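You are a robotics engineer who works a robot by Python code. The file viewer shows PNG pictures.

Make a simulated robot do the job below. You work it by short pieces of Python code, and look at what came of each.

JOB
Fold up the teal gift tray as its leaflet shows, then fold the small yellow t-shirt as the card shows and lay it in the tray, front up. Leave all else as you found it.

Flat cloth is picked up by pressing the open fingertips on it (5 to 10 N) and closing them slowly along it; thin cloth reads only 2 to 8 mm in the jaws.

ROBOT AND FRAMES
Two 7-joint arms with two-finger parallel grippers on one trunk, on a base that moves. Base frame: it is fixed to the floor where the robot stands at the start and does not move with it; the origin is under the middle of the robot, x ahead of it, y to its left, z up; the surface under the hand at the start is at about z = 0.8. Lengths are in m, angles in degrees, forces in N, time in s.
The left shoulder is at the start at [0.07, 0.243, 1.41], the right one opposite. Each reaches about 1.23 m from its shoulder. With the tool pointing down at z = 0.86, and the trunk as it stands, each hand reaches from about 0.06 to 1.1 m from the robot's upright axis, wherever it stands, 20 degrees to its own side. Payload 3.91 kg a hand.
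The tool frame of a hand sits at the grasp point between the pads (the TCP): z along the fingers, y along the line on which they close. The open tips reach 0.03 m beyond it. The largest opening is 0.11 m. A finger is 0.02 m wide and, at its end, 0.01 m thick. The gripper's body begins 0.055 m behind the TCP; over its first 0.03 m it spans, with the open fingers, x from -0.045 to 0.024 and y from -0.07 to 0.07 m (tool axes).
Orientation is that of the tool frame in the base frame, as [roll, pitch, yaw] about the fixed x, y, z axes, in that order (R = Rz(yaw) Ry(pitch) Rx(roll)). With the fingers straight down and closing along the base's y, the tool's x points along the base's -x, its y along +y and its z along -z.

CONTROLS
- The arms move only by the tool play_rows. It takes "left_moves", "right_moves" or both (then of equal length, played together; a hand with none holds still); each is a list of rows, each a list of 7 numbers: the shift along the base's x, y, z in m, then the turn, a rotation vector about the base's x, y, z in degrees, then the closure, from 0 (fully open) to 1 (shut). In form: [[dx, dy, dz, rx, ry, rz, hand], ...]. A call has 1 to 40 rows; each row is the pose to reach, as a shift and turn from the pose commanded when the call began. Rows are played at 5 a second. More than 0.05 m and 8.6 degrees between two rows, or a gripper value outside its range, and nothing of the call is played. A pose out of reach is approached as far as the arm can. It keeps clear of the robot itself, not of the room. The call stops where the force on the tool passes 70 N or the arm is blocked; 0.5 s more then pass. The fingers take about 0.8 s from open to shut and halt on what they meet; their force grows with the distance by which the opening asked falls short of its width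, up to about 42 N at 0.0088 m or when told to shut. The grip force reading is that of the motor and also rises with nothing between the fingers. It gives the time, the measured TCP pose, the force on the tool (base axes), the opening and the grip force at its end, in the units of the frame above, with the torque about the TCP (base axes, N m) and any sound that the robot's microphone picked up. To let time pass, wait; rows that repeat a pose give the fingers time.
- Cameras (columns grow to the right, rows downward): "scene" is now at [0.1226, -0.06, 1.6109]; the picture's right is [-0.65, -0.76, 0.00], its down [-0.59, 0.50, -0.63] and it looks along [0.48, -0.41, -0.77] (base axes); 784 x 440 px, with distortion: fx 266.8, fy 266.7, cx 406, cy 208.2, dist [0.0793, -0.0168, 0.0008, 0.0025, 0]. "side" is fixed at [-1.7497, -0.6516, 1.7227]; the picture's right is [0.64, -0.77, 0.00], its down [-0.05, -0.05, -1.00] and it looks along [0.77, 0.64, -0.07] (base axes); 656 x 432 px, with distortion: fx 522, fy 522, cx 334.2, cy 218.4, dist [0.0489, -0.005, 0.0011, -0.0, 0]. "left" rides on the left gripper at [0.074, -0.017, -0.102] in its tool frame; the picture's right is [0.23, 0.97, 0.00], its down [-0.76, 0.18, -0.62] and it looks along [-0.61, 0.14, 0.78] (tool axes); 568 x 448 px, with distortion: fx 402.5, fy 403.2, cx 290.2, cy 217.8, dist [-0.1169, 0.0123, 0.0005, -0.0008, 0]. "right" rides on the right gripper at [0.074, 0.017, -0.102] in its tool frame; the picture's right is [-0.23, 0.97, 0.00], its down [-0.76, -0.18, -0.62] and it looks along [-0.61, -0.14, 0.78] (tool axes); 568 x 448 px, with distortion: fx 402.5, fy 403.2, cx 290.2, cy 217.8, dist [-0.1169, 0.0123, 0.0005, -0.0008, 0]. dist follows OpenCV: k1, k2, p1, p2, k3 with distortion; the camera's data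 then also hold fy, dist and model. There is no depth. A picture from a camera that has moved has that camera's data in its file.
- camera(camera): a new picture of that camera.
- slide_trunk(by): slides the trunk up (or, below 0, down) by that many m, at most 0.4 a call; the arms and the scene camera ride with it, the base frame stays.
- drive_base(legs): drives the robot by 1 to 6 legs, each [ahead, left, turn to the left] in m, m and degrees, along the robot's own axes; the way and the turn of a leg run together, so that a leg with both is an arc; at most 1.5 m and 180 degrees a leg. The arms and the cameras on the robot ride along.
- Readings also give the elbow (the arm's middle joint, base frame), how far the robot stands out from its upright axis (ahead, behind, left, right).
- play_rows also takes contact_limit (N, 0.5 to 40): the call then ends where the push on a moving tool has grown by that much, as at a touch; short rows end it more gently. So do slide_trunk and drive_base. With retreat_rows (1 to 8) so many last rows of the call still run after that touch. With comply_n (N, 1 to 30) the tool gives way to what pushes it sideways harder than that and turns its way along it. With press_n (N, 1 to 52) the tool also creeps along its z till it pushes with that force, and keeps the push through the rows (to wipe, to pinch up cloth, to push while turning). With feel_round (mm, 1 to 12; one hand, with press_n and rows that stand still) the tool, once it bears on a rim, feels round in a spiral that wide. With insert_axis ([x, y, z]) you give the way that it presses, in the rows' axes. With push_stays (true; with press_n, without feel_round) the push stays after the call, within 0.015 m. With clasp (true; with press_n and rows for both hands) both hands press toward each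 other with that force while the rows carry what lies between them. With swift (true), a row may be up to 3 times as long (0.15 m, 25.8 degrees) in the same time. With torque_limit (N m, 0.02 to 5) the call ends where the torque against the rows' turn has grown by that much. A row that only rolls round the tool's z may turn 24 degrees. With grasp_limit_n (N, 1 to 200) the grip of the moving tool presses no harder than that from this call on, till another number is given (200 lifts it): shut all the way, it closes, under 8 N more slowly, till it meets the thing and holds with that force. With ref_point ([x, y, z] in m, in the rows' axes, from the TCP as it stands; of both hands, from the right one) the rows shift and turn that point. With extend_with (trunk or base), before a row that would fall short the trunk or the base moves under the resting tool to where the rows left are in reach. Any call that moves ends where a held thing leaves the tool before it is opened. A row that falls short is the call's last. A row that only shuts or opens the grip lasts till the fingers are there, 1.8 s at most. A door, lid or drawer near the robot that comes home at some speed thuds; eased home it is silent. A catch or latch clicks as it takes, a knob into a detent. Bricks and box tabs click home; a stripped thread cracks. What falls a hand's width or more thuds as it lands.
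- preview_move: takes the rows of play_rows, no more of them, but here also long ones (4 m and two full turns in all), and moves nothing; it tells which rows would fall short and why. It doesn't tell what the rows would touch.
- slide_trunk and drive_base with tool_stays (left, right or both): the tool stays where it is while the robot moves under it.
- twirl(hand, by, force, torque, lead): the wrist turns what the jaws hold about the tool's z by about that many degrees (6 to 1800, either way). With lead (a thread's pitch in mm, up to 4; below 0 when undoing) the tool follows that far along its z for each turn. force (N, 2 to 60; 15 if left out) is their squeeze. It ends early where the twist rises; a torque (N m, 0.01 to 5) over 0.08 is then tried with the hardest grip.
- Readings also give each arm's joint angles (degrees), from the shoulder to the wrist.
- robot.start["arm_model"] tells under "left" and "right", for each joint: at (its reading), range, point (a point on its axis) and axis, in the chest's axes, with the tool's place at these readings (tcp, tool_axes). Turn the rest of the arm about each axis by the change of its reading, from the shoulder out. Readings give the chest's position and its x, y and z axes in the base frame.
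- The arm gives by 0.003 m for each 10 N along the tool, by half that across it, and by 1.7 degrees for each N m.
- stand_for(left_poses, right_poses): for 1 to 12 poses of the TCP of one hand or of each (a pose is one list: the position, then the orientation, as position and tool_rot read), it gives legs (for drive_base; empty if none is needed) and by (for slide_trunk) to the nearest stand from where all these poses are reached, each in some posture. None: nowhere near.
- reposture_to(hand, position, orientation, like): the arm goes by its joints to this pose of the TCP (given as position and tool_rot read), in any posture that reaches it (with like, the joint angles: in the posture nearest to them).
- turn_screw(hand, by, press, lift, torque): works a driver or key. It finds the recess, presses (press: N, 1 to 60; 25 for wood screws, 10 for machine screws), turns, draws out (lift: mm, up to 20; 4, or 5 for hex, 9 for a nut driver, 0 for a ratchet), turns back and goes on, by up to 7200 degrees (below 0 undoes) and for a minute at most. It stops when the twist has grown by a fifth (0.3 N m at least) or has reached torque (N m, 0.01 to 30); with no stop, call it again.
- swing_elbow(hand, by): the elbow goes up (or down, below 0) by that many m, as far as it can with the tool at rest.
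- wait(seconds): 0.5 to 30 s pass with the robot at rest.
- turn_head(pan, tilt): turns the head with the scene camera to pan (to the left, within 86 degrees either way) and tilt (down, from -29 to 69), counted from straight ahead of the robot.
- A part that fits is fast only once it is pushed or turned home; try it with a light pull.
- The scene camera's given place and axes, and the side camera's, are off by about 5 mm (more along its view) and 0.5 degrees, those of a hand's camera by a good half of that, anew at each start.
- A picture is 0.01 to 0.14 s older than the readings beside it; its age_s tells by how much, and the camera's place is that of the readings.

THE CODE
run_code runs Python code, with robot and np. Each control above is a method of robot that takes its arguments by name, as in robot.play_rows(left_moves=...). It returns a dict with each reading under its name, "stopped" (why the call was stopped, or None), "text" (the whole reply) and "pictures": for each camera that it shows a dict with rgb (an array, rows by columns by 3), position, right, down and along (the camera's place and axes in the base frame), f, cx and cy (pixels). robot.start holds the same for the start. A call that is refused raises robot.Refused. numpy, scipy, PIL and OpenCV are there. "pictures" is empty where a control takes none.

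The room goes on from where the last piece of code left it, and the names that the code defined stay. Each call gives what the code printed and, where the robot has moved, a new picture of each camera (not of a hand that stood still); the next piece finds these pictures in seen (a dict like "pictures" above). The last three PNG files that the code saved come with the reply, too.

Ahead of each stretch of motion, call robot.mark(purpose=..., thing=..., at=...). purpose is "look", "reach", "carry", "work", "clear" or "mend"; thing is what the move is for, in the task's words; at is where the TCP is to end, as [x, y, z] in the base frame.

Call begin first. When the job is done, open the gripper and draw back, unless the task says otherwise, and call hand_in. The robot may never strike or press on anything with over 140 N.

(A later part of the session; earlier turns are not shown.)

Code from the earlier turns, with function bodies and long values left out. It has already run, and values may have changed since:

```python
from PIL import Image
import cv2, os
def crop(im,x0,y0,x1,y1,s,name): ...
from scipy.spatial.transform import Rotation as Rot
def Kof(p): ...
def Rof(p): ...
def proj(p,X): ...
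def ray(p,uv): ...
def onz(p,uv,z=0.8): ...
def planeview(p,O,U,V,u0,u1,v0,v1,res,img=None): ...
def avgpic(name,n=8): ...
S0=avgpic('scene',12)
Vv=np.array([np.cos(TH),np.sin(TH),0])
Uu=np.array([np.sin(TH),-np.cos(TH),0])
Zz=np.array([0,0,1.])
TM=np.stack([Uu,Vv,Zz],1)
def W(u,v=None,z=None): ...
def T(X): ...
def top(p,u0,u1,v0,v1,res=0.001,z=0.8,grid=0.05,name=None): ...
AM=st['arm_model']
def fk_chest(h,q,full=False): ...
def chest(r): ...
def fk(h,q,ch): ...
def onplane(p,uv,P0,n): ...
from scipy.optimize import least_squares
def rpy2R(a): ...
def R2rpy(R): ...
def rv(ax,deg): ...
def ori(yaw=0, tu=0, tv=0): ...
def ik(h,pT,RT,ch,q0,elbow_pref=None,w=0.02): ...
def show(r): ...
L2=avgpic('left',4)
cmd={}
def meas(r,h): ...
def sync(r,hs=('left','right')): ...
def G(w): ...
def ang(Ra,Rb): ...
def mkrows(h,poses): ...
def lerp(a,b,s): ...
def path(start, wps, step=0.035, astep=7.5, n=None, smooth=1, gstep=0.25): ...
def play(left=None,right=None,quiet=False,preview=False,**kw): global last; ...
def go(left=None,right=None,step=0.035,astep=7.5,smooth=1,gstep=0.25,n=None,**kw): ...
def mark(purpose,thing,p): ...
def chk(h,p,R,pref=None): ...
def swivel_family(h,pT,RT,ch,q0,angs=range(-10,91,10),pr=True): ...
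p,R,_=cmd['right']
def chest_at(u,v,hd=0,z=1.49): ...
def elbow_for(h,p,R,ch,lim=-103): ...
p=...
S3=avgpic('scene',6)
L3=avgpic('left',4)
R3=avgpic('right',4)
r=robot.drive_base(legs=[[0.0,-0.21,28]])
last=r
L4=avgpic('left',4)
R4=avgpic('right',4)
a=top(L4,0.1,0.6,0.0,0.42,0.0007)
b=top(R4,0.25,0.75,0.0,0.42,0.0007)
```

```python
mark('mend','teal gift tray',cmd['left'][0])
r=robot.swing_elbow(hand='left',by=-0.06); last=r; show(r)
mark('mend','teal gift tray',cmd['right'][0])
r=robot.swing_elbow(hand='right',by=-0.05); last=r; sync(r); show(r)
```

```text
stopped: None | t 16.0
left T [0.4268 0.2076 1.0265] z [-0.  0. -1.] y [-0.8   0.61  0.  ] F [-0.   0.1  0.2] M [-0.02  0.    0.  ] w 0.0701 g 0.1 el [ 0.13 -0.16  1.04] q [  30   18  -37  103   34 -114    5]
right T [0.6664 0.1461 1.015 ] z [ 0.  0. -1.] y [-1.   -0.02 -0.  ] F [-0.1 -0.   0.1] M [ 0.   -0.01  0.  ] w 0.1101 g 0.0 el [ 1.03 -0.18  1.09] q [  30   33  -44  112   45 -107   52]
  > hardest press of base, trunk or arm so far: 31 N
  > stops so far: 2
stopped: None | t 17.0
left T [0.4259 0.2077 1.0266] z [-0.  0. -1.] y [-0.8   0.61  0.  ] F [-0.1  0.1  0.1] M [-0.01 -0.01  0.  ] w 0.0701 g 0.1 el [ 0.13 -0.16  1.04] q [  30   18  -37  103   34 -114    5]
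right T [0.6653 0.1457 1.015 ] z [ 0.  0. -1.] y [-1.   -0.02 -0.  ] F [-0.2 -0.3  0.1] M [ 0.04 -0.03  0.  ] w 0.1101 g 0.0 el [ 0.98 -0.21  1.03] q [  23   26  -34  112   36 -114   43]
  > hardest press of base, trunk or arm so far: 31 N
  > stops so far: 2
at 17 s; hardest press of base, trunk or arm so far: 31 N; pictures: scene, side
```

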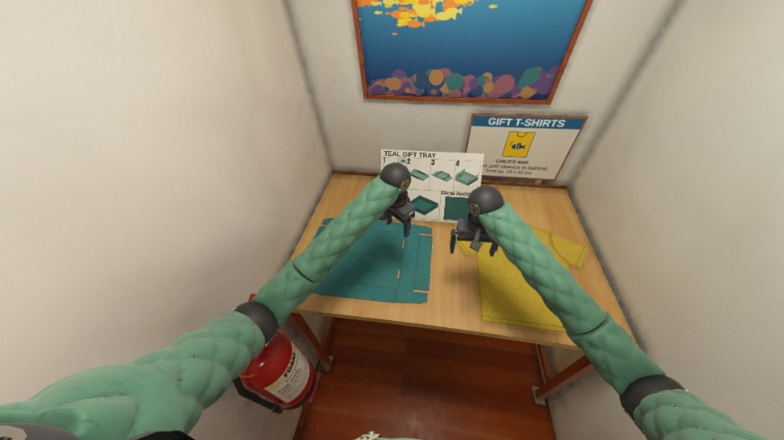

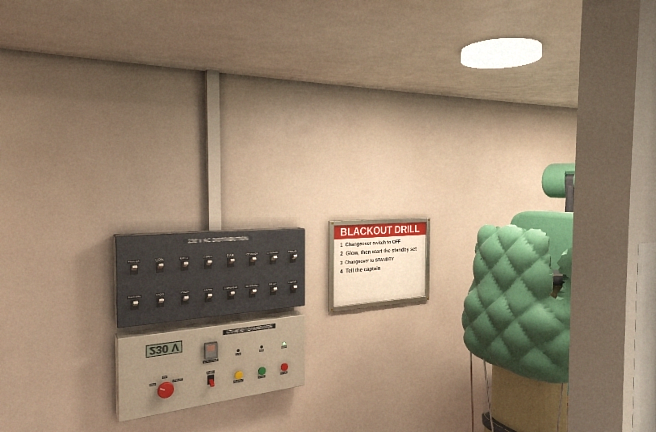

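```python
def tri(obs):
    A=np.zeros((3,3)); b=np.zeros(3)
    for p,uv in obs:
        d=ray(p,[uv])[0]; M=np.eye(3)-np.outer(d,d); A+=M; b+=M@np.array(p['position'])
    X=np.linalg.solve(A,b); return T(X),[np.linalg.norm(proj(p,X)[0]-uv).round(1) for p,uv in obs]
a=cv2.resize(S0['rgb'][290:430,190:330],None,fx=5,fy=5,interpolation=cv2.INTER_CUBIC)
b=cv2.resize(S3['rgb'][280:420,200:340],None,fx=5,fy=5,interpolation=cv2.INTER_CUBIC)
Image.fromarray(np.hstack([a,b])).save('a.png')
print(T(S0['position']),T(S3['position']))
```

```text
[ 0.3983 -0.4015  1.6109] [ 0.5115 -0.3644  1.6885]
at 17 s; hardest press of base, trunk or arm so far: 31 N; pictures: a.png
```

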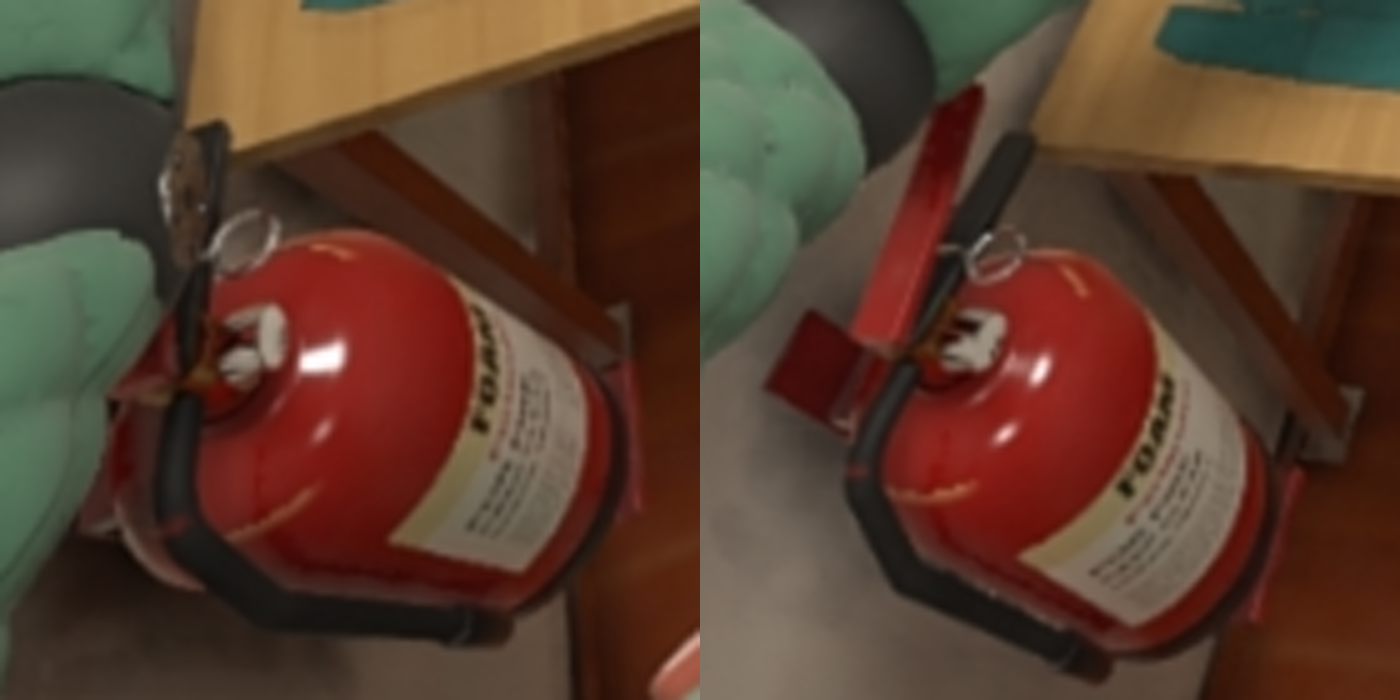

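```python
f0=lambda x,y:(190+x/5-0.4,290+y/5-0.4); f3=lambda x,y:(200+(x-700)/5-0.4,280+y/5-0.4)
print('ring',tri([(S0,f0(245,240)),(S3,f3(997,254))]))
print('black handle tip',tri([(S0,f0(210,125)),(S3,f3(1020,135))]))
print('hose band',tri([(S0,f0(170,530)),(S3,f3(855,470))]))
print('label corner',tri([(S0,f0(390,540)),(S3,f3(1022,555))]))
for u in (0.07,0.09,0.11): print('red lever tip/base',T(onplane(S3,[f3(975,88),f3(865,340)],W(u,0,0),Uu)))
```

```text
ring (array([ 0.0999, -0.124 ,  0.952 ]), [np.float64(0.2), np.float64(0.1)])
black handle tip (array([ 0.0747, -0.058 ,  0.9395]), [np.float64(0.3), np.float64(0.2)])
hose band (array([ 0.0595, -0.2135,  0.9105]), [np.float64(0.5), np.float64(0.4)])
label corner (array([ 0.0955, -0.2193,  0.7748]), [np.float64(0.3), np.float64(0.3)])
red lever tip/base [[ 0.07   -0.0568  0.9944]
 [ 0.07   -0.1738  0.9748]]
red lever tip/base [[ 0.09   -0.0707  1.0259]
 [ 0.09   -0.1824  1.0071]]
red lever tip/base [[ 0.11   -0.0847  1.0573]
 [ 0.11   -0.191   1.0394]]
at 17 s; hardest press of base, trunk or arm so far: 31 N; pictures: none, as the robot has not moved
```

```python
mark('reach','teal gift tray',[0.31,0.13,1.026])
r=robot.drive_base(legs=[[0,-0.07,0],[0.0,-0.135,27]]); last=r; sync(r); show(r); print(T(r['chest position']),r['stands out'])
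S4=avgpic('scene',6); L4=avgpic('left',4); R4=avgpic('right',4)
a=top(L4,0.1,0.6,0.0,0.42,0.0007); b=top(R4,0.25,0.75,0.0,0.42,0.0007)
Image.fromarray(np.hstack([a[:600,:714],b[:600,:714]])).save('b.png')
```

```text
stopped: None | t 19.4
left T [0.3105 0.1207 1.0268] z [-0.  0. -1.] y [-0.98  0.18  0.  ] F [0.1 0.1 0.1] M [-0.02  0.   -0.01] w 0.0701 g 0.1 el [ 0.21 -0.35  1.04] q [  30   18  -37  103   34 -114    5]
right T [0.5515 0.1749 1.0149] z [ 0.  0. -1.] y [-0.88 -0.47 -0.  ] F [-0.1 -0.   0. ] M [-0.   -0.02  0.  ] w 0.1101 g 0.0 el [ 0.99 -0.    1.04] q [  23   26  -34  112   36 -114   44]
  > hardest press of base, trunk or arm so far: 31 N
  > stops so far: 2
[ 0.7218 -0.4633  1.4797] [0.79, 0.27, 0.48, 0.56]
at 19 s; hardest press of base, trunk or arm so far: 31 N; pictures: scene, right, left, side, b.png
```

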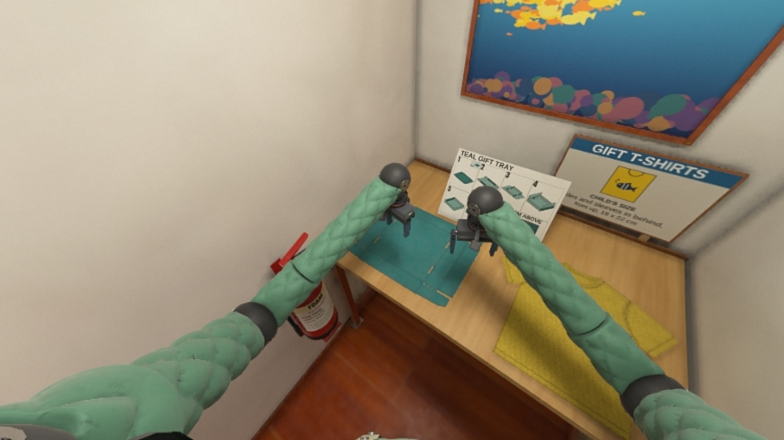

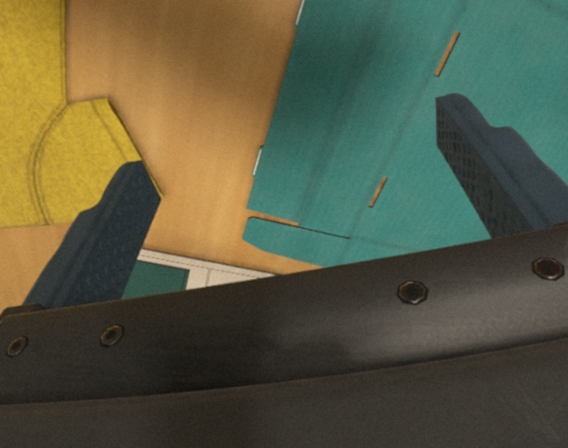

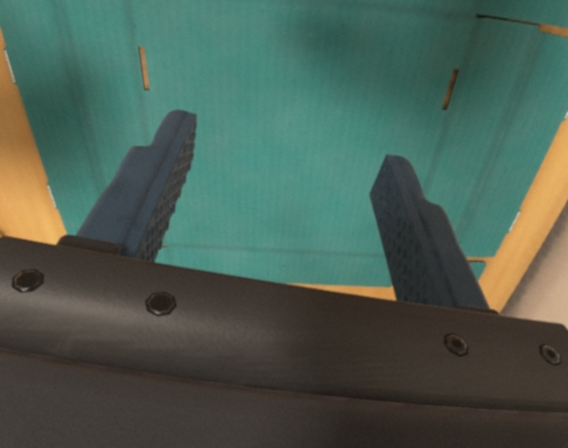

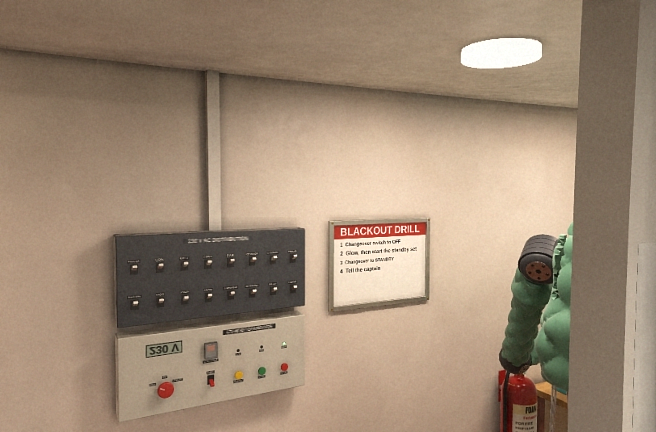

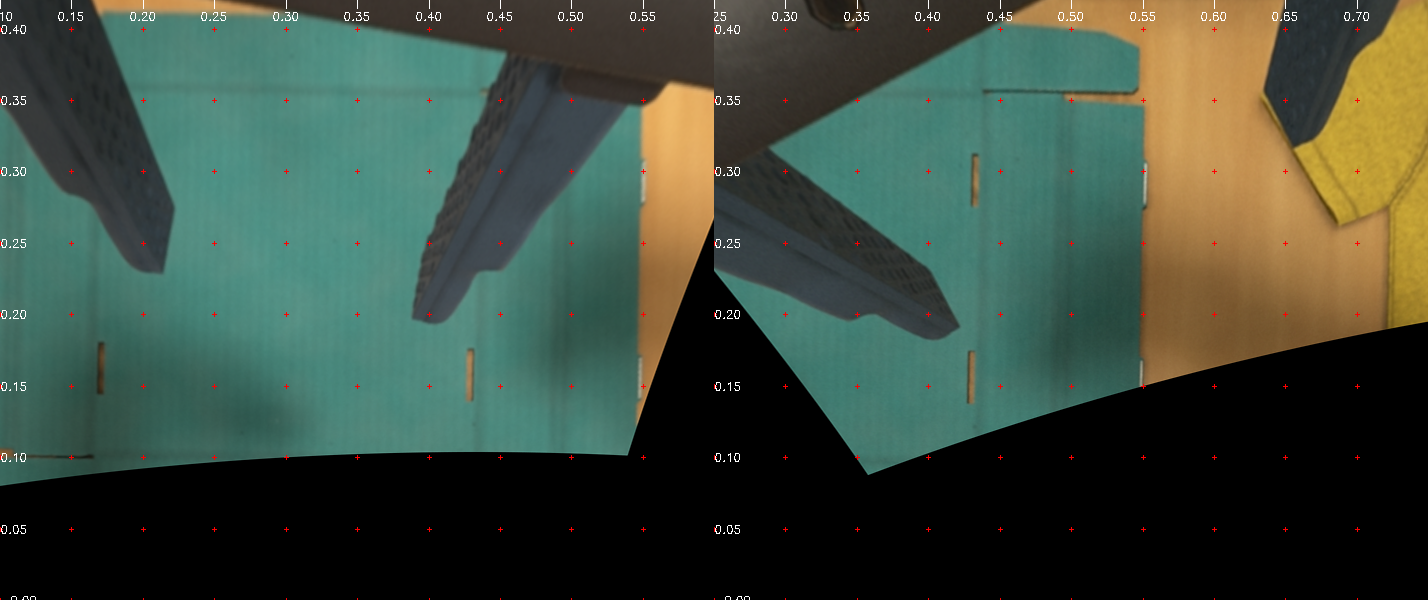

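```python
ims=[]
for nm,p in [('L2',L2),('L3',L3),('R4',R4),('R3',R3)]:
    a=top(p,0.42,0.56,0.33,0.42,0.0002,grid=0.01)[:450,:700].copy(); cv2.putText(a,nm+str(T(p['position']).round(2)),(60,60),0,0.7,(255,255,0),2); ims.append(a)
Image.fromarray(np.vstack([np.hstack(ims[:2]),np.hstack(ims[2:])])).save('a.png')
```

```text
at 19 s; hardest press of base, trunk or arm so far: 31 N; pictures: a.png
```

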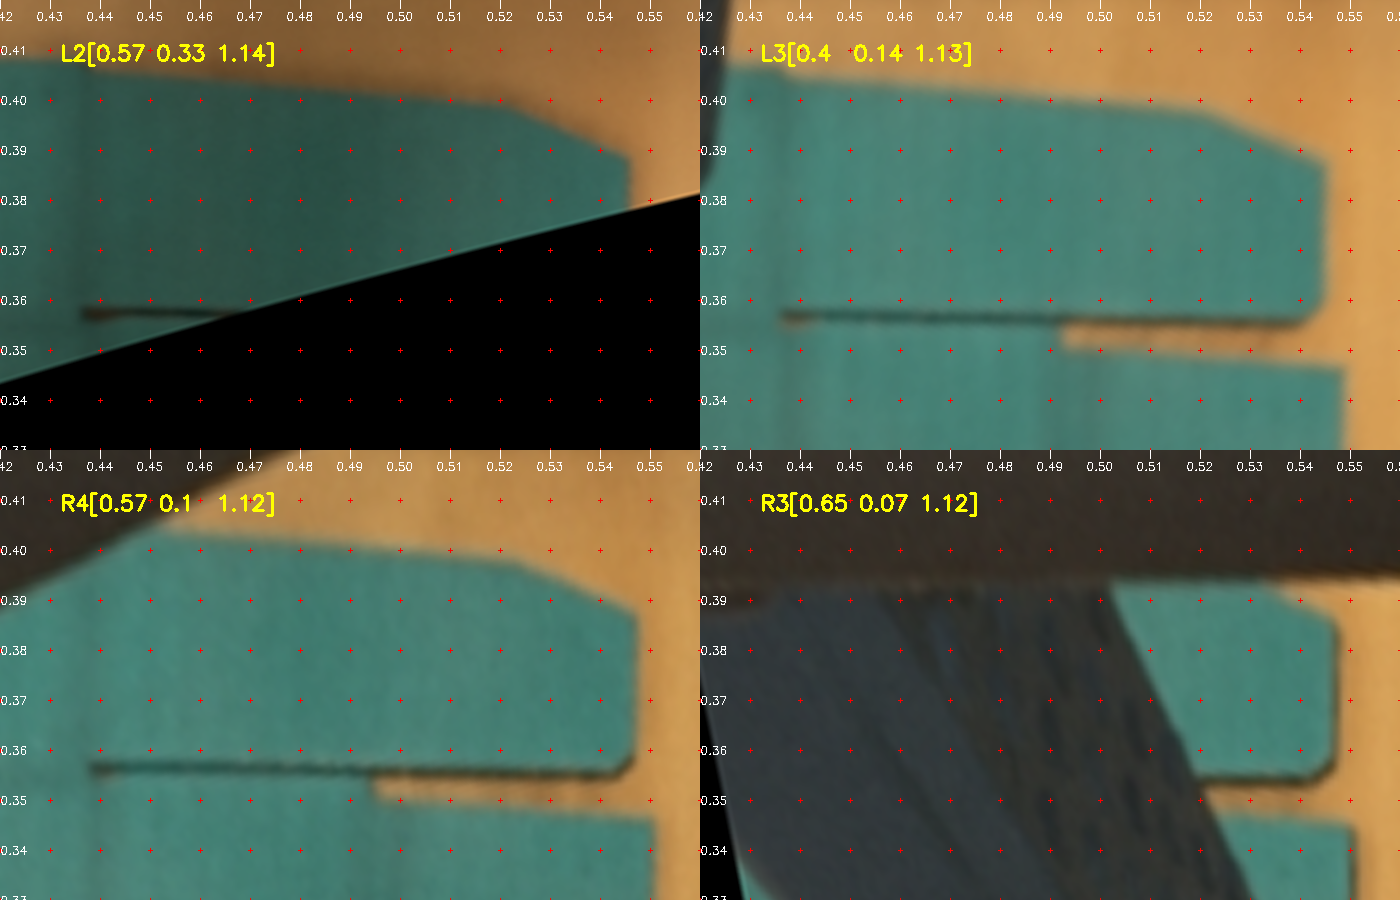

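```python
BA=-1.2; BC=np.array([0.3005,0.228,0.0])
def B(a,b,z): return BC+rv([0,0,1],BA)@np.array([a,b,z])
def Bo(yaw=0,tu=0,tv=0): return rv([0,0,1],BA)@ori(yaw,tu,tv)
def tipat(P,R,w,side,z=0.03,off=0.0):
    # TCP pose so that the pad's tip edge of the finger on tool side (+1/-1 along y) is at P
    return (np.array(P)-R@np.array([0,side*(w/2+off),z]),R,G(w))
def tipof(r,h,side,w=None):
    p,R=meas(r,h); w=r[h+'_width'] if w is None else w
    return p+R@np.array([0,side*w/2,0.03])
RL=Bo(-90,0,3)
eL=tipat(B(0,-0.19,0.815),RL,0.06,-1)
mark('reach','teal gift tray',eL[0])
r=go(left=[(eL[0]+[0,0,0.05],RL,G(0.06)),eL],right=[(B(0.03,0.06,0.90),Bo(80),0),(B(0,0.06,0.845),Bo(90),0)])
L5=avgpic('left',4); top(L5,0.2,0.45,-0.05,0.15,0.0003,name='a.png',grid=0.01)
```

```text
stopped: None | t 23.3
left T [0.2949 0.065  0.8477] z [ 0.    0.05 -1.  ] y [0.02 1.   0.05] F [-0.3  0.1  0.2] M [-0.02 -0.04 -0.02] w 0.061 g 0.0 el [ 0.1  -0.41  1.11] q [ 36  34 -65  97  45 -82 -64]
right T [0.3009 0.2879 0.8452] z [-0.  0. -1.] y [-0.02 -1.   -0.  ] F [-0.1 -0.   0.2] M [ 0.   -0.01  0.  ] w 0.1101 g 0.1 el [0.76 0.09 1.13] q [ 47  10 -61  60  44 -83 -19]
  > left joints allow a turn about the tool's z of: [120.0, -250.0]
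  > right joints allow a turn about the tool's z of: [210.0, -160.0]
  > hardest press of base, trunk or arm so far: 31 N
  > stops so far: 2
at 23 s; hardest press of base, trunk or arm so far: 31 N; pictures: scene, right, left, side, a.png
```

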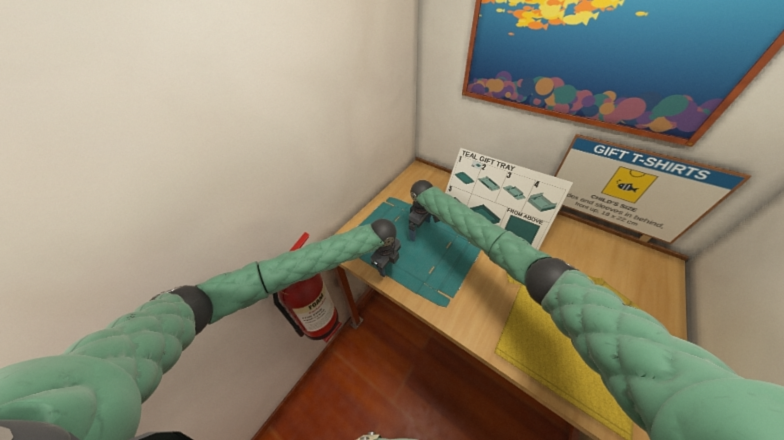

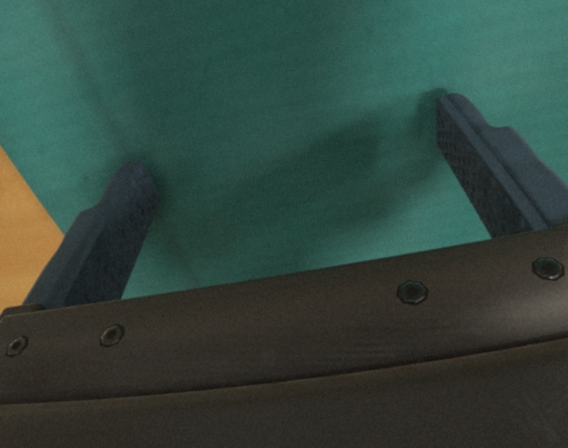

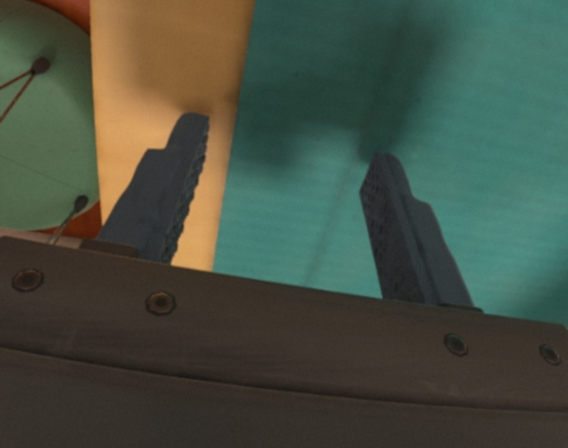

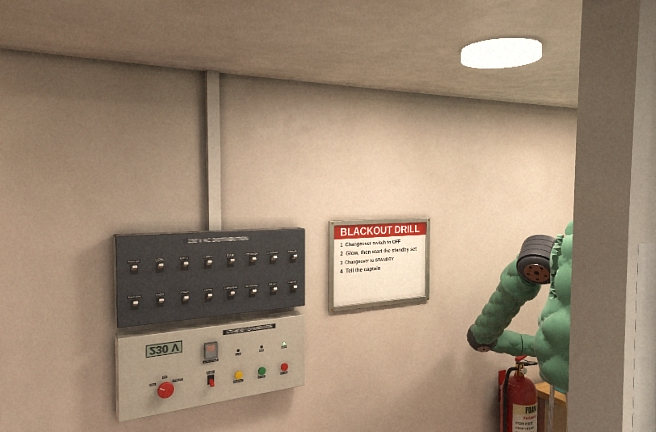

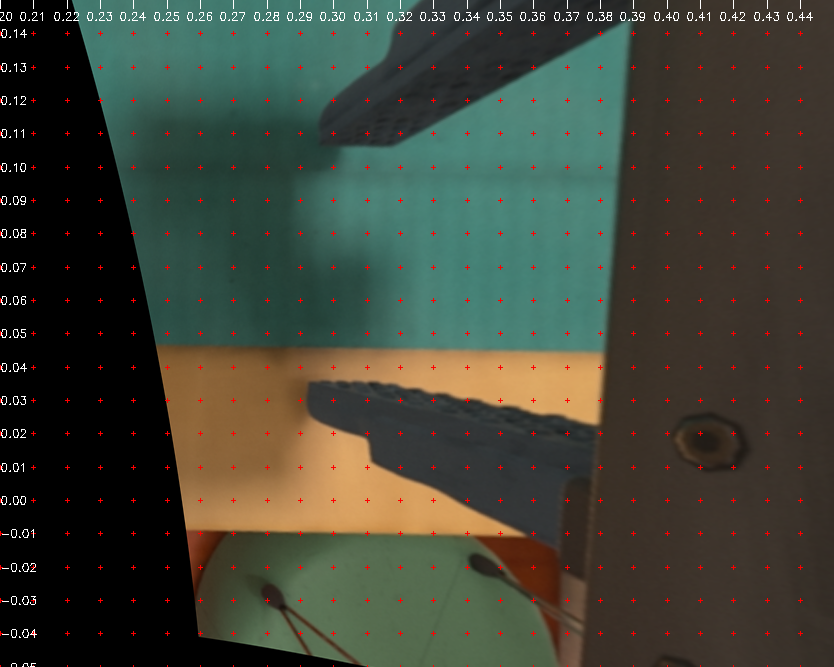

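```python
def jac(h,q,ch):
    p,R,pts,axs=fk(h,q,ch)
    return p,R,np.vstack([np.cross(axs,p-pts).T,axs.T])
def simik(h,q0,dposes,ch,Wt=np.ones(7),k=0.0,kl=0.0,qrest=None,sub=4,margin=10):
    # dposes: list of (dp world, dR world) relative to start
    rg=np.array(AM[h]['range']); q=np.array(q0,float); p0,R0,_=jac(h,q,ch); tr=[]
    prev=(np.zeros(3),np.eye(3),0)
    for d in dposes:
        cur=(d[0],d[1],0)
        for s in range(1,sub+1):
            t=lerp(prev,cur,s/sub)
            for it in range(2):
                p,R,J=jac(h,q,ch)
                e=np.r_[p0+t[0]-p,Rot.from_matrix(t[1]@R0@R.T).as_rotvec()]
                Wi=np.diag(1/Wt); Jp=Wi@J.T@np.linalg.inv(J@Wi@J.T+1e-6*np.eye(6))
                z=np.zeros(7)
                if it==0:
                    mid=rg.mean(1) if qrest is None else qrest
                    z=np.radians(mid-q)*k/sub
                    z+=np.radians(np.maximum(0,rg[:,0]+margin-q)-np.maximum(0,q-rg[:,1]+margin))*kl/sub
                q=q+np.degrees(Jp@e+(np.eye(7)-Jp@J)@z)
        prev=cur; tr.append(q.copy())
    return np.array(tr)
def straight(h,qa,qb,ch,n):
    pa,Ra,_=jac(h,qa,ch); pb,Rb,_=jac(h,qb,ch)
    return [lerp((np.zeros(3),np.eye(3),0),(pb-pa,Rb@Ra.T,0),(i+1)/n) for i in range(n)]
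data=[('left',[46,-8,-22,70,11,-115,26],[38.8,26.7,-50.6,102.7,46.8,-105.7,14.8],9),
('left',[30,18,-37,103,34,-114,5],[36,34,-65,97,45,-82,-64],15),
('right',[23,26,-34,112,36,-114,44],[47,10,-61,60,44,-83,-19],15)]
chn=chest(last)
for h,qa,qb,n in data:
    print(h,np.array(qb))
    for k,kl in [(0,0),(0,1),(0.05,0),(0.2,0),(1,0)]:
        print('   ',k,kl,simik(h,qa,straight(h,qa,qb,chn,n),chn,k=k,kl=kl)[-1].round())
```

```text
left [  38.8   26.7  -50.6  102.7   46.8 -105.7   14.8]
    0 0 [  25.   11.  -28.  103.   24. -118.   -4.]
    0 1 [  29.   17.  -36.  103.   33. -114.    4.]
    0.05 0 [  27.   13.  -31.  103.   27. -117.   -2.]
    0.2 0 [  30.   18.  -36.  103.   33. -114.    4.]
    1 0 [  36.   24.  -46.  103.   43. -108.   12.]
left [ 36  34 -65  97  45 -82 -64]
    0 0 [ 31.  32. -58.  97.  41. -85. -68.]
    0 1 [ 33.  33. -60.  97.  43. -84. -66.]
    0.05 0 [ 34.  33. -63.  97.  44. -83. -65.]
    0.2 0 [ 37.  34. -67.  97.  46. -81. -63.]
    1 0 [ 37.  34. -66.  97.  46. -81. -63.]
right [ 47  10 -61  60  44 -83 -19]
    0 0 [ 45.   9. -56.  60.  39. -85. -21.]
    0 1 [ 46.   9. -58.  60.  42. -84. -20.]
    0.05 0 [ 44.   8. -53.  60.  37. -86. -22.]
    0.2 0 [ 42.   6. -49.  60.  34. -87. -24.]
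    1 0 [ 40.   4. -43.  60.  28. -89. -27.]
at 23 s; hardest press of base, trunk or arm so far: 31 N; pictures: none, as the robot has not moved
```

```python
best=[]
for margin in (10,15,20,25,30):
  for kl in (1,2,4,8):
    e=[simik(h,qa,straight(h,qa,qb,chn,n),chn,kl=kl,margin=margin,sub=2)[-1]-np.array(qb) for h,qa,qb,n in data]
    best.append((np.sqrt(np.mean(np.square(e))).round(2),margin,kl,[x[2].round(1) for x in e]))
best.sort(key=lambda x:x[0]); print(*best[:5],sep='\n')
IKP=dict(margin=best[0][1],kl=best[0][2],sub=2)
def segd(a,b,c,d):
    s=np.linspace(0,1,15)[:,None]; A=a+(b-a)*s; C=np.array(c)+(np.array(d)-np.array(c))*s
    return np.min(np.linalg.norm(A[:,None]-C[None],axis=2))
def clearance(h,q,ch):
    p,R,pts,_=fk(h,q,ch); S,E,Wr=T(pts[1]),T(pts[3]),T(pts[5])
    c={'wallL':min(E[0]-0.055,Wr[0]-0.045),'wallR':min(1.12-E[0],1.13-Wr[0]),
       'lever':min(segd(E,Wr,[0.08,-0.18,0.97],[0.075,-0.055,1.0])-0.08,segd(S,E,[0.08,-0.18,0.97],[0.075,-0.055,1.0])-0.1),
       'ext':segd(E,Wr,[0.07,-0.14,0.5],[0.07,-0.14,0.82])-0.15,
       'table':(E[2]-0.87) if E[1]>-0.08 else 1}
    k=min(c,key=c.get); return c[k],k,E
def predict(h,poses,q0=None,start=None,pr=True):
    p0,R0,_=start or cmd[h]; ch=chest(last)
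    d=[(TM@(np.array(p)-p0),TM@R@R0.T@TM.T) for p,R,g in poses]
    tr=simik(h,last[h+'_joint angles'] if q0 is None else q0,d,ch,**IKP)
    cs=[clearance(h,q,ch) for q in tr]; i=int(np.argmin([c[0] for c in cs]))
    if pr: print('  pred',h,'min clr %.3f %s'%cs[i][:2],'at',cs[i][2].round(2),'end el',cs[-1][2].round(2),tr[-1].round())
    return cs[i][0],tr
_play=play; LOG=[]
def play(left=None,right=None,minclr=0.03,**kw):
    ok=True; q0={h:last[h+'_joint angles'] for h in ('left','right')}; c0=dict(cmd)
    for h,ps in (('left',left),('right',right)):
        if ps:
            c,tr=predict(h,ps,pr=not kw.get('quiet'))
            now=clearance(h,q0[h],chest(last))[0]
            if c<min(minclr,now-0.004): ok=False; print('!! too near',h,c)
    if not ok and not kw.get('preview'): raise RuntimeError('elbow clearance')
    r=_play(left,right,**kw)
    if r is not None: LOG.append((q0,c0,left,right,r['stopped'],{h:r[h+'_joint angles'] for h in q0}))
    return r
print(clearance('left',last['left_joint angles'],chest(last)))
```

```text
(np.float64(0.79), 10, 4, [np.float64(-1.9), np.float64(0.1), np.float64(-1.1)])
(np.float64(1.43), 15, 2, [np.float64(-1.2), np.float64(-2.4), np.float64(-3.4)])
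(np.float64(2.52), 10, 8, [np.float64(-5.7), np.float64(-2.6), np.float64(-3.1)])
(np.float64(2.72), 20, 1, [np.float64(5.3), np.float64(-3.1), np.float64(-4.3)])
(np.float64(2.82), 10, 2, [np.float64(6.8), np.float64(2.5), np.float64(1.0)])
(np.float64(0.03800658867791328), 'wallL', array([ 0.093 , -0.4082,  1.1053]))
at 23 s; hardest press of base, trunk or arm so far: 31 N; pictures: none, as the robot has not moved
```

```python
mark('reach','teal gift tray',eL[0])
r=robot.swing_elbow(hand='left',by=-0.10); last=r; sync(r,['left'])
mark('work','teal gift tray',B(0,0.06,0.828))
r=go(right=[(B(0,0.06,0.820),Bo(90),0)],step=0.004,contact_limit=7)
e2=tipat(B(0,-0.19,0.790),RL,0.06,-1)
r=go(left=[e2],step=0.003,contact_limit=2.5)
print(tipof(r,'left',-1),tipof(r,'right',-1))
```

```text
pred right min clr 0.255 table at [0.75 0.08 1.13] end el [0.75 0.08 1.13] [ 47.   8. -61.  56.  44. -80. -20.]
stopped: stopped in row 6 (right hand): the force on the tool changed by as much as was asked; the commanded pose now lies on the row's line, as far along as the tool got | t 26.4
left T [0.2958 0.0655 0.8476] z [ 0.    0.05 -1.  ] y [0.02 1.   0.05] F [-0.1  0.1  0.6] M [-0.02 -0.03  0.01] w 0.061 g 0.1 el [ 0.22 -0.45  1.01] q [ 20  23 -40  97  29 -94 -80]
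right T [0.3008 0.2873 0.833 ] z [-0.  0. -1.] y [-0.02 -1.    0.  ] F [ 0.2 -0.   0.6] M [-0.04 -0.05  0.03] w 0.1101 g 0.0 el [0.76 0.08 1.12] q [ 47   9 -61  58  44 -82 -20]
  > right joints allow a turn about the tool's z of: [210.0, -160.0]
  > hardest press of base, trunk or arm so far: 31 N
  > stops so far: 2
  > stopped in row 6 (right hand): the force on the tool changed by as much as was asked; the commanded pose now lies on the row's line, as far along as the tool got
  pred left min clr 0.102 lever at [ 0.22 -0.45  1.01] end el [ 0.22 -0.45  1.01] [ 19.  22. -40.  94.  28. -92. -80.]
stopped: stopped in row 8 (left hand): the force on the tool changed by as much as was asked; the commanded pose now lies on the row's line, as far along as the tool got | t 28.4
left T [0.2965 0.0659 0.8316] z [ 0.    0.05 -1.  ] y [0.02 1.   0.05] F [-0.2 -0.2  0.6] M [ 0.03 -0.04  0.  ] w 0.061 g 0.1 el [ 0.22 -0.45  1.01] q [ 19  23 -40  96  29 -92 -80]
right T [0.3    0.2871 0.8332] z [-0.  0. -1.] y [-0.02 -1.   -0.  ] F [-0.2 -0.1  0.4] M [ 0.01 -0.02  0.01] w 0.1101 g 0.0 el [0.76 0.08 1.12] q [ 47   9 -61  58  44 -82 -20]
  > left joints allow a turn about the tool's z of: [110.0, -140.0]
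  > hardest press of base, trunk or arm so far: 31 N
  > stops so far: 2
  > stopped in row 8 (left hand): the force on the tool changed by as much as was asked; the commanded pose now lies on the row's line, as far along as the tool got
[0.2959 0.037  0.8   ] [0.3009 0.3422 0.8033]
at 28 s; hardest press of base, trunk or arm so far: 31 N; pictures: scene, right, left, side
```

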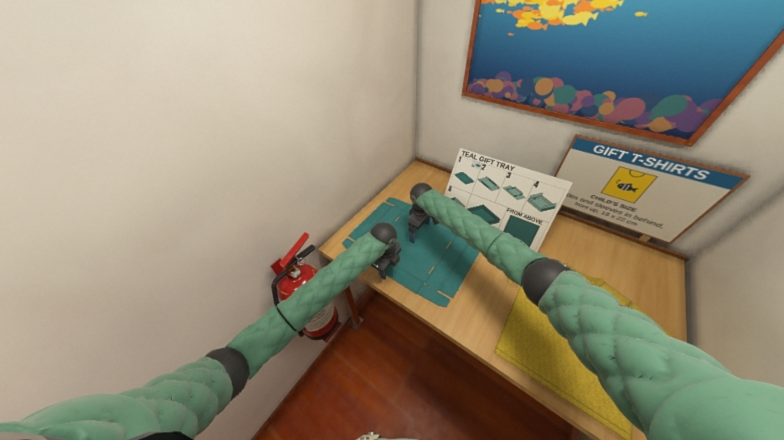

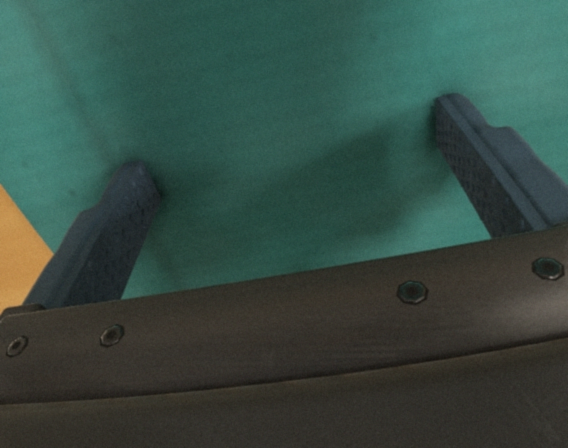

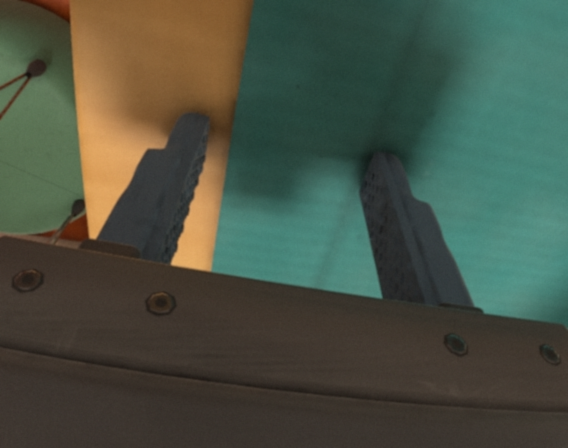

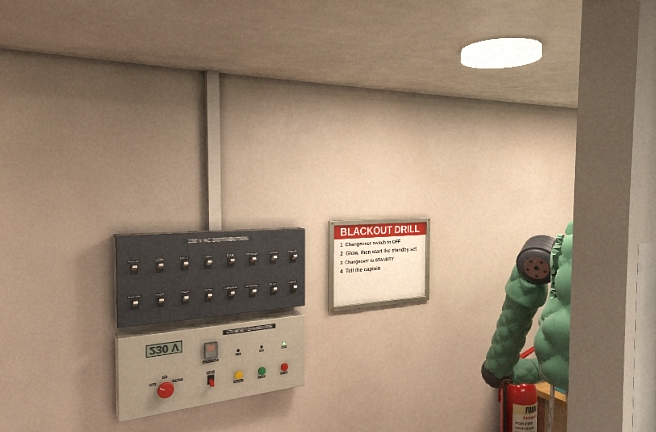

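```python
def TB(X): return rv([0,0,1],-BA)@(np.array(X)-BC)
print(TB(tipof(last,'left',-1)))
RL=Bo(-90,0,4); wL=0.061
p,R,g=cmd['right']
def tipL(b,z,R=None,a=0): 
    t=tipat(B(a,b,z),RL if R is None else R,wL,-1); return (t[0],t[1],G(0.06))
mark('work','teal gift tray',tipL(-0.11,0.83)[0])
r=play(left=[tipL(-0.188,0.8004),tipL(-0.185,0.8003),tipL(-0.183,0.8003),tipL(-0.182,0.8003),tipL(-0.181,0.8003),tipL(-0.181,0.8003)],right=[(p-[0,0,0.002],R,g),(p-[0,0,0.0035],R,g)])
print(TB(tipof(r,'left',-1)))
L6=avgpic('left',4); crop(L6['rgb'],140,60,300,200,6,'a.png')
```

```text
[-0.0006 -0.1911  0.8   ]
  pred left min clr 0.103 lever at [ 0.22 -0.45  1.01] end el [ 0.22 -0.44  1.01] [ 20.  22. -40.  95.  28. -92. -80.]
  pred right min clr 0.255 wallL at [0.75 0.08 1.13] end el [0.75 0.08 1.13] [ 47.   9. -61.  58.  44. -81. -20.]
stopped: None | t 29.9
left T [0.2973 0.0749 0.8321] z [-0.    0.06 -1.  ] y [0.02 1.   0.06] F [-0.5 -2.5  1.2] M [-0.09 -0.01  0.  ] w 0.0613 g 1.1 el [ 0.22 -0.44  1.01] q [ 20  22 -41  95  28 -92 -80]
right T [0.3004 0.2869 0.8329] z [-0. -0. -1.] y [-0.02 -1.    0.  ] F [ 1.8 -0.7  7.9] M [ 0.03 -0.07  0.03] w 0.1101 g 0.0 el [0.76 0.08 1.13] q [ 47   9 -61  58  44 -82 -20]
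  > left joints allow a turn about the tool's z of: [110.0, -130.0]
  > right joints allow a turn about the tool's z of: [210.0, -160.0]
  > hardest press of base, trunk or arm so far: 31 N
  > stops so far: 2
[-0.0002 -0.1818  0.8002]
at 30 s; hardest press of base, trunk or arm so far: 31 N; pictures: scene, left, side, a.png
```

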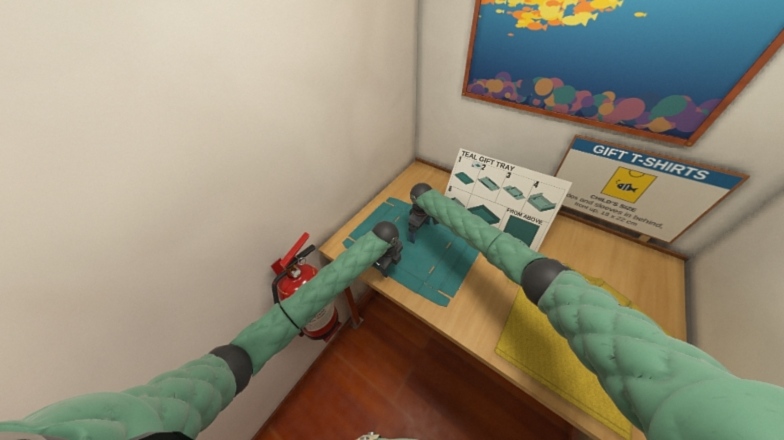

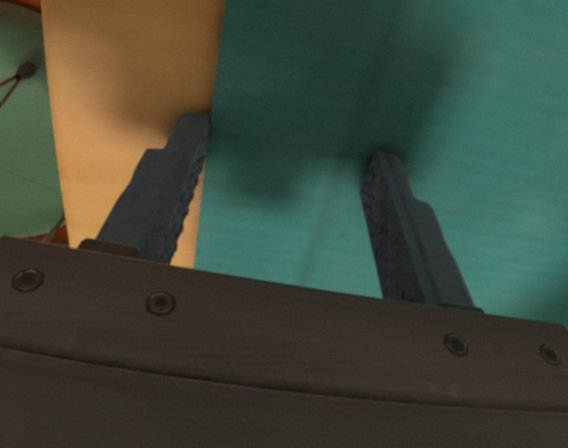

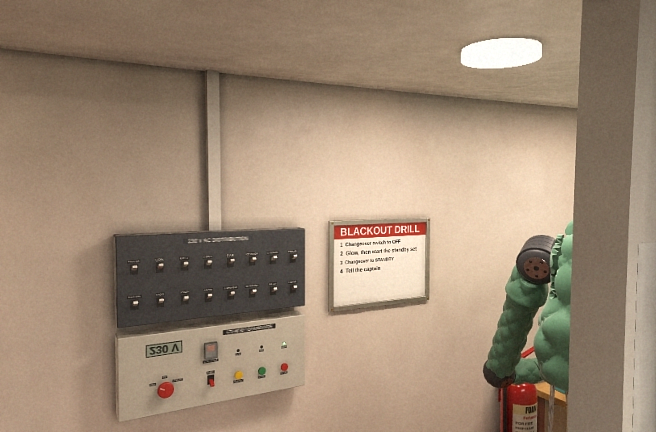

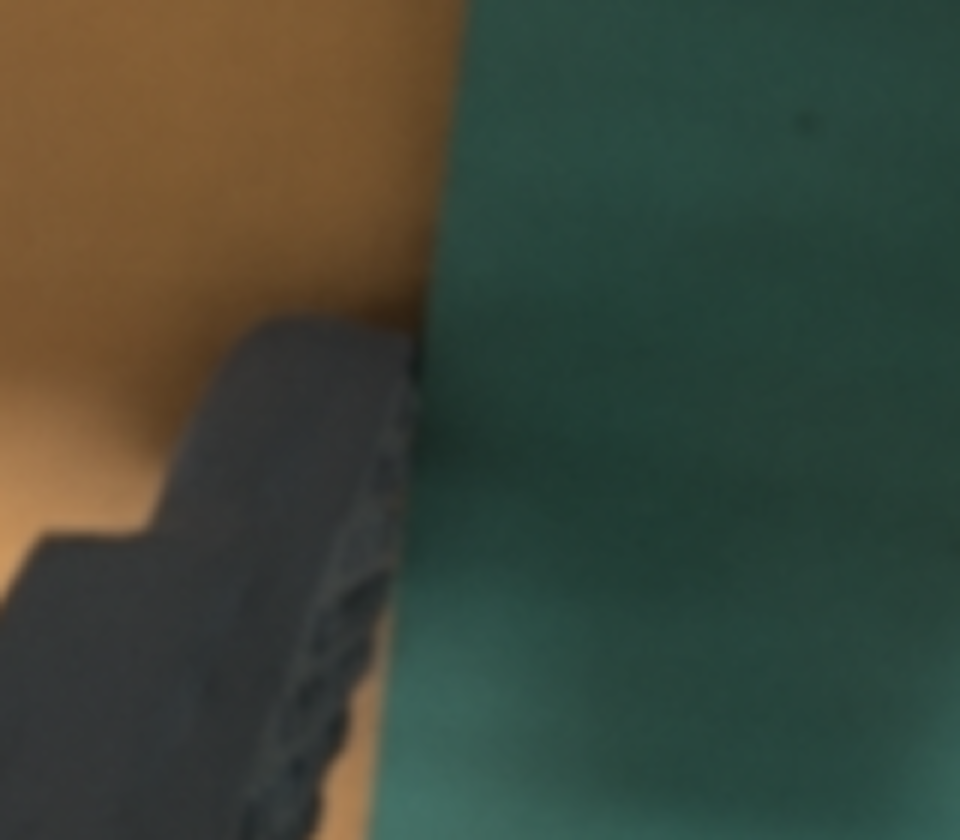

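```python
def arcL(th,Rr=0.0492,dz=-0.0007): 
    t=np.radians(th); return tipL(-0.130-Rr*np.cos(t),0.801+dz+Rr*np.sin(t))
r=play(left=[arcL(0),arcL(0),arcL(2),arcL(5),arcL(9),arcL(14),arcL(20),arcL(25)])
print(TB(tipof(r,'left',-1)))
L6=avgpic('left',4); crop(L6['rgb'],140,60,300,200,6,'a.png')
```

```text
pred left min clr 0.104 lever at [ 0.21 -0.43  1.01] end el [ 0.21 -0.43  1.01] [ 21.  22. -40.  96.  29. -94. -80.]
stopped: None | t 31.8
left T [0.298  0.0819 0.8534] z [-0.    0.07 -1.  ] y [0.02 1.   0.07] F [-0.4  0.1  0.1] M [-0.02 -0.06 -0.02] w 0.061 g 0.0 el [ 0.22 -0.43  1.01] q [ 21  22 -40  96  29 -94 -80]
right T [0.3003 0.2873 0.8329] z [-0.  0. -1.] y [-0.02 -1.    0.  ] F [0.4 0.9 6.7] M [-0.09 -0.06  0.03] w 0.1098 g 0.0 el [0.76 0.08 1.13] q [ 47   9 -61  58  44 -82 -20]
  > left joints allow a turn about the tool's z of: [110.0, -130.0]
  > hardest press of base, trunk or arm so far: 31 N
  > stops so far: 2
[ 0.0003 -0.1745  0.8214]
at 32 s; hardest press of base, trunk or arm so far: 31 N; pictures: scene, left, side, a.png
```

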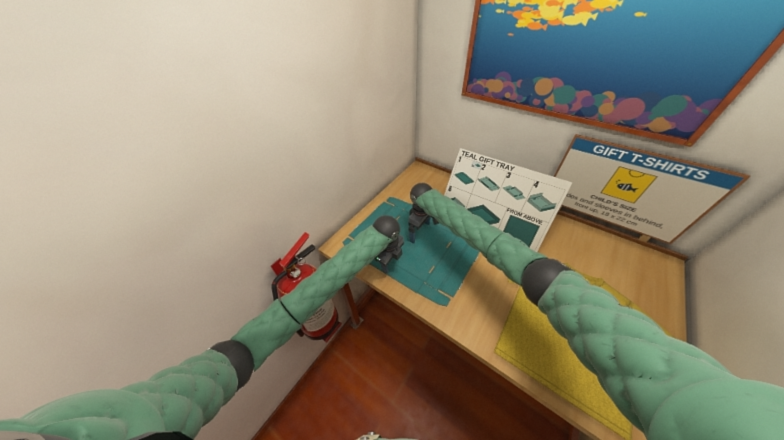

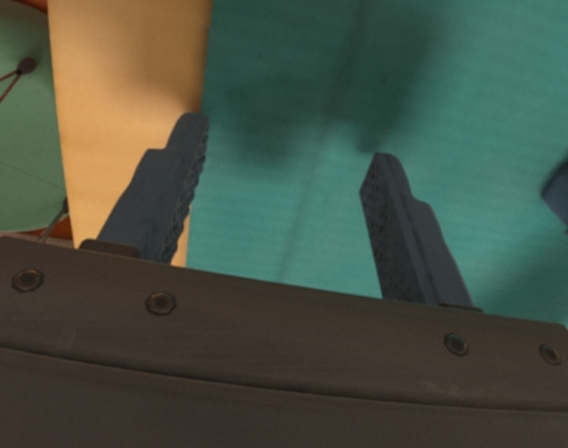

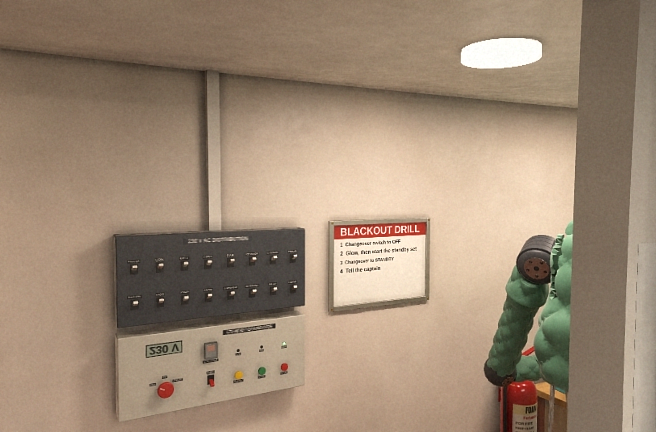

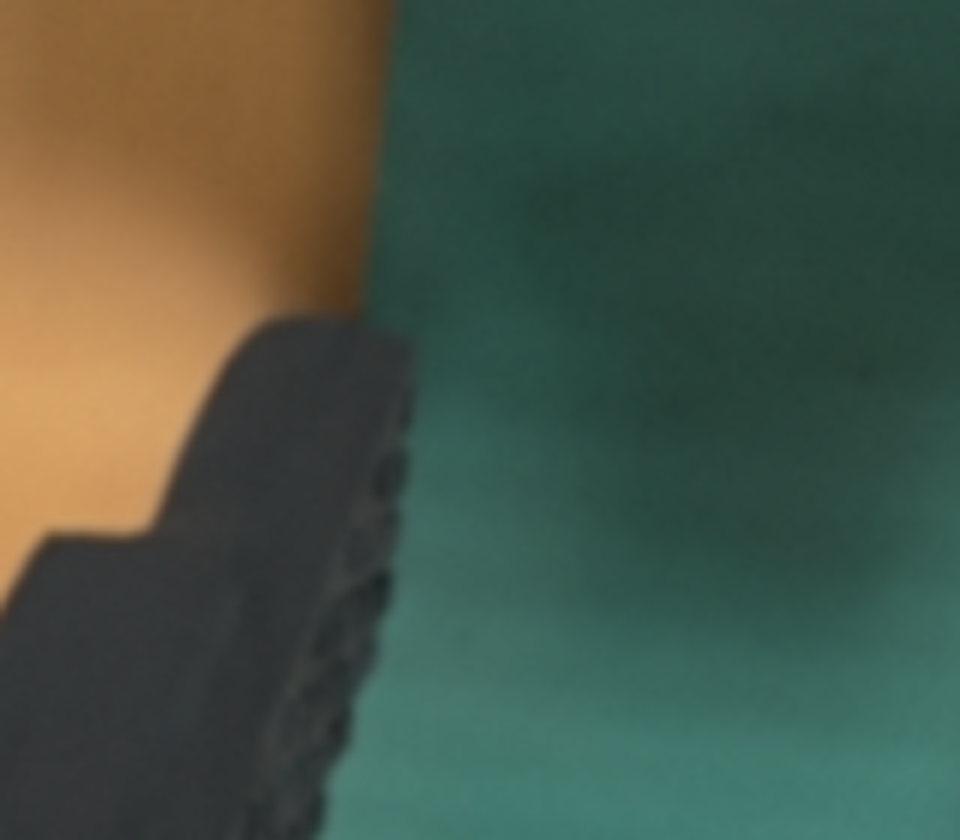

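```python
a=top(L6,0.22,0.40,-0.02,0.12,0.00025,grid=0.01); b=top(L5,0.22,0.40,-0.02,0.12,0.00025,grid=0.01)
Image.fromarray(np.hstack([a[:560,:720],b[:560,:720]])).save('a.png')
S5=avgpic('scene',8)
a=top(S5,0.0,0.6,-0.03,0.25,0.0005,grid=0.05); b=top(S4,0.0,0.6,-0.03,0.25,0.0005,grid=0.05)
Image.fromarray(np.vstack([a,b])).save('b.png')
print(T(L6['position']),T(L5['position']))
```

```text
[0.2239 0.0609 0.9545] [0.2199 0.0454 0.9485]
at 32 s; hardest press of base, trunk or arm so far: 31 N; pictures: a.png, b.png
```

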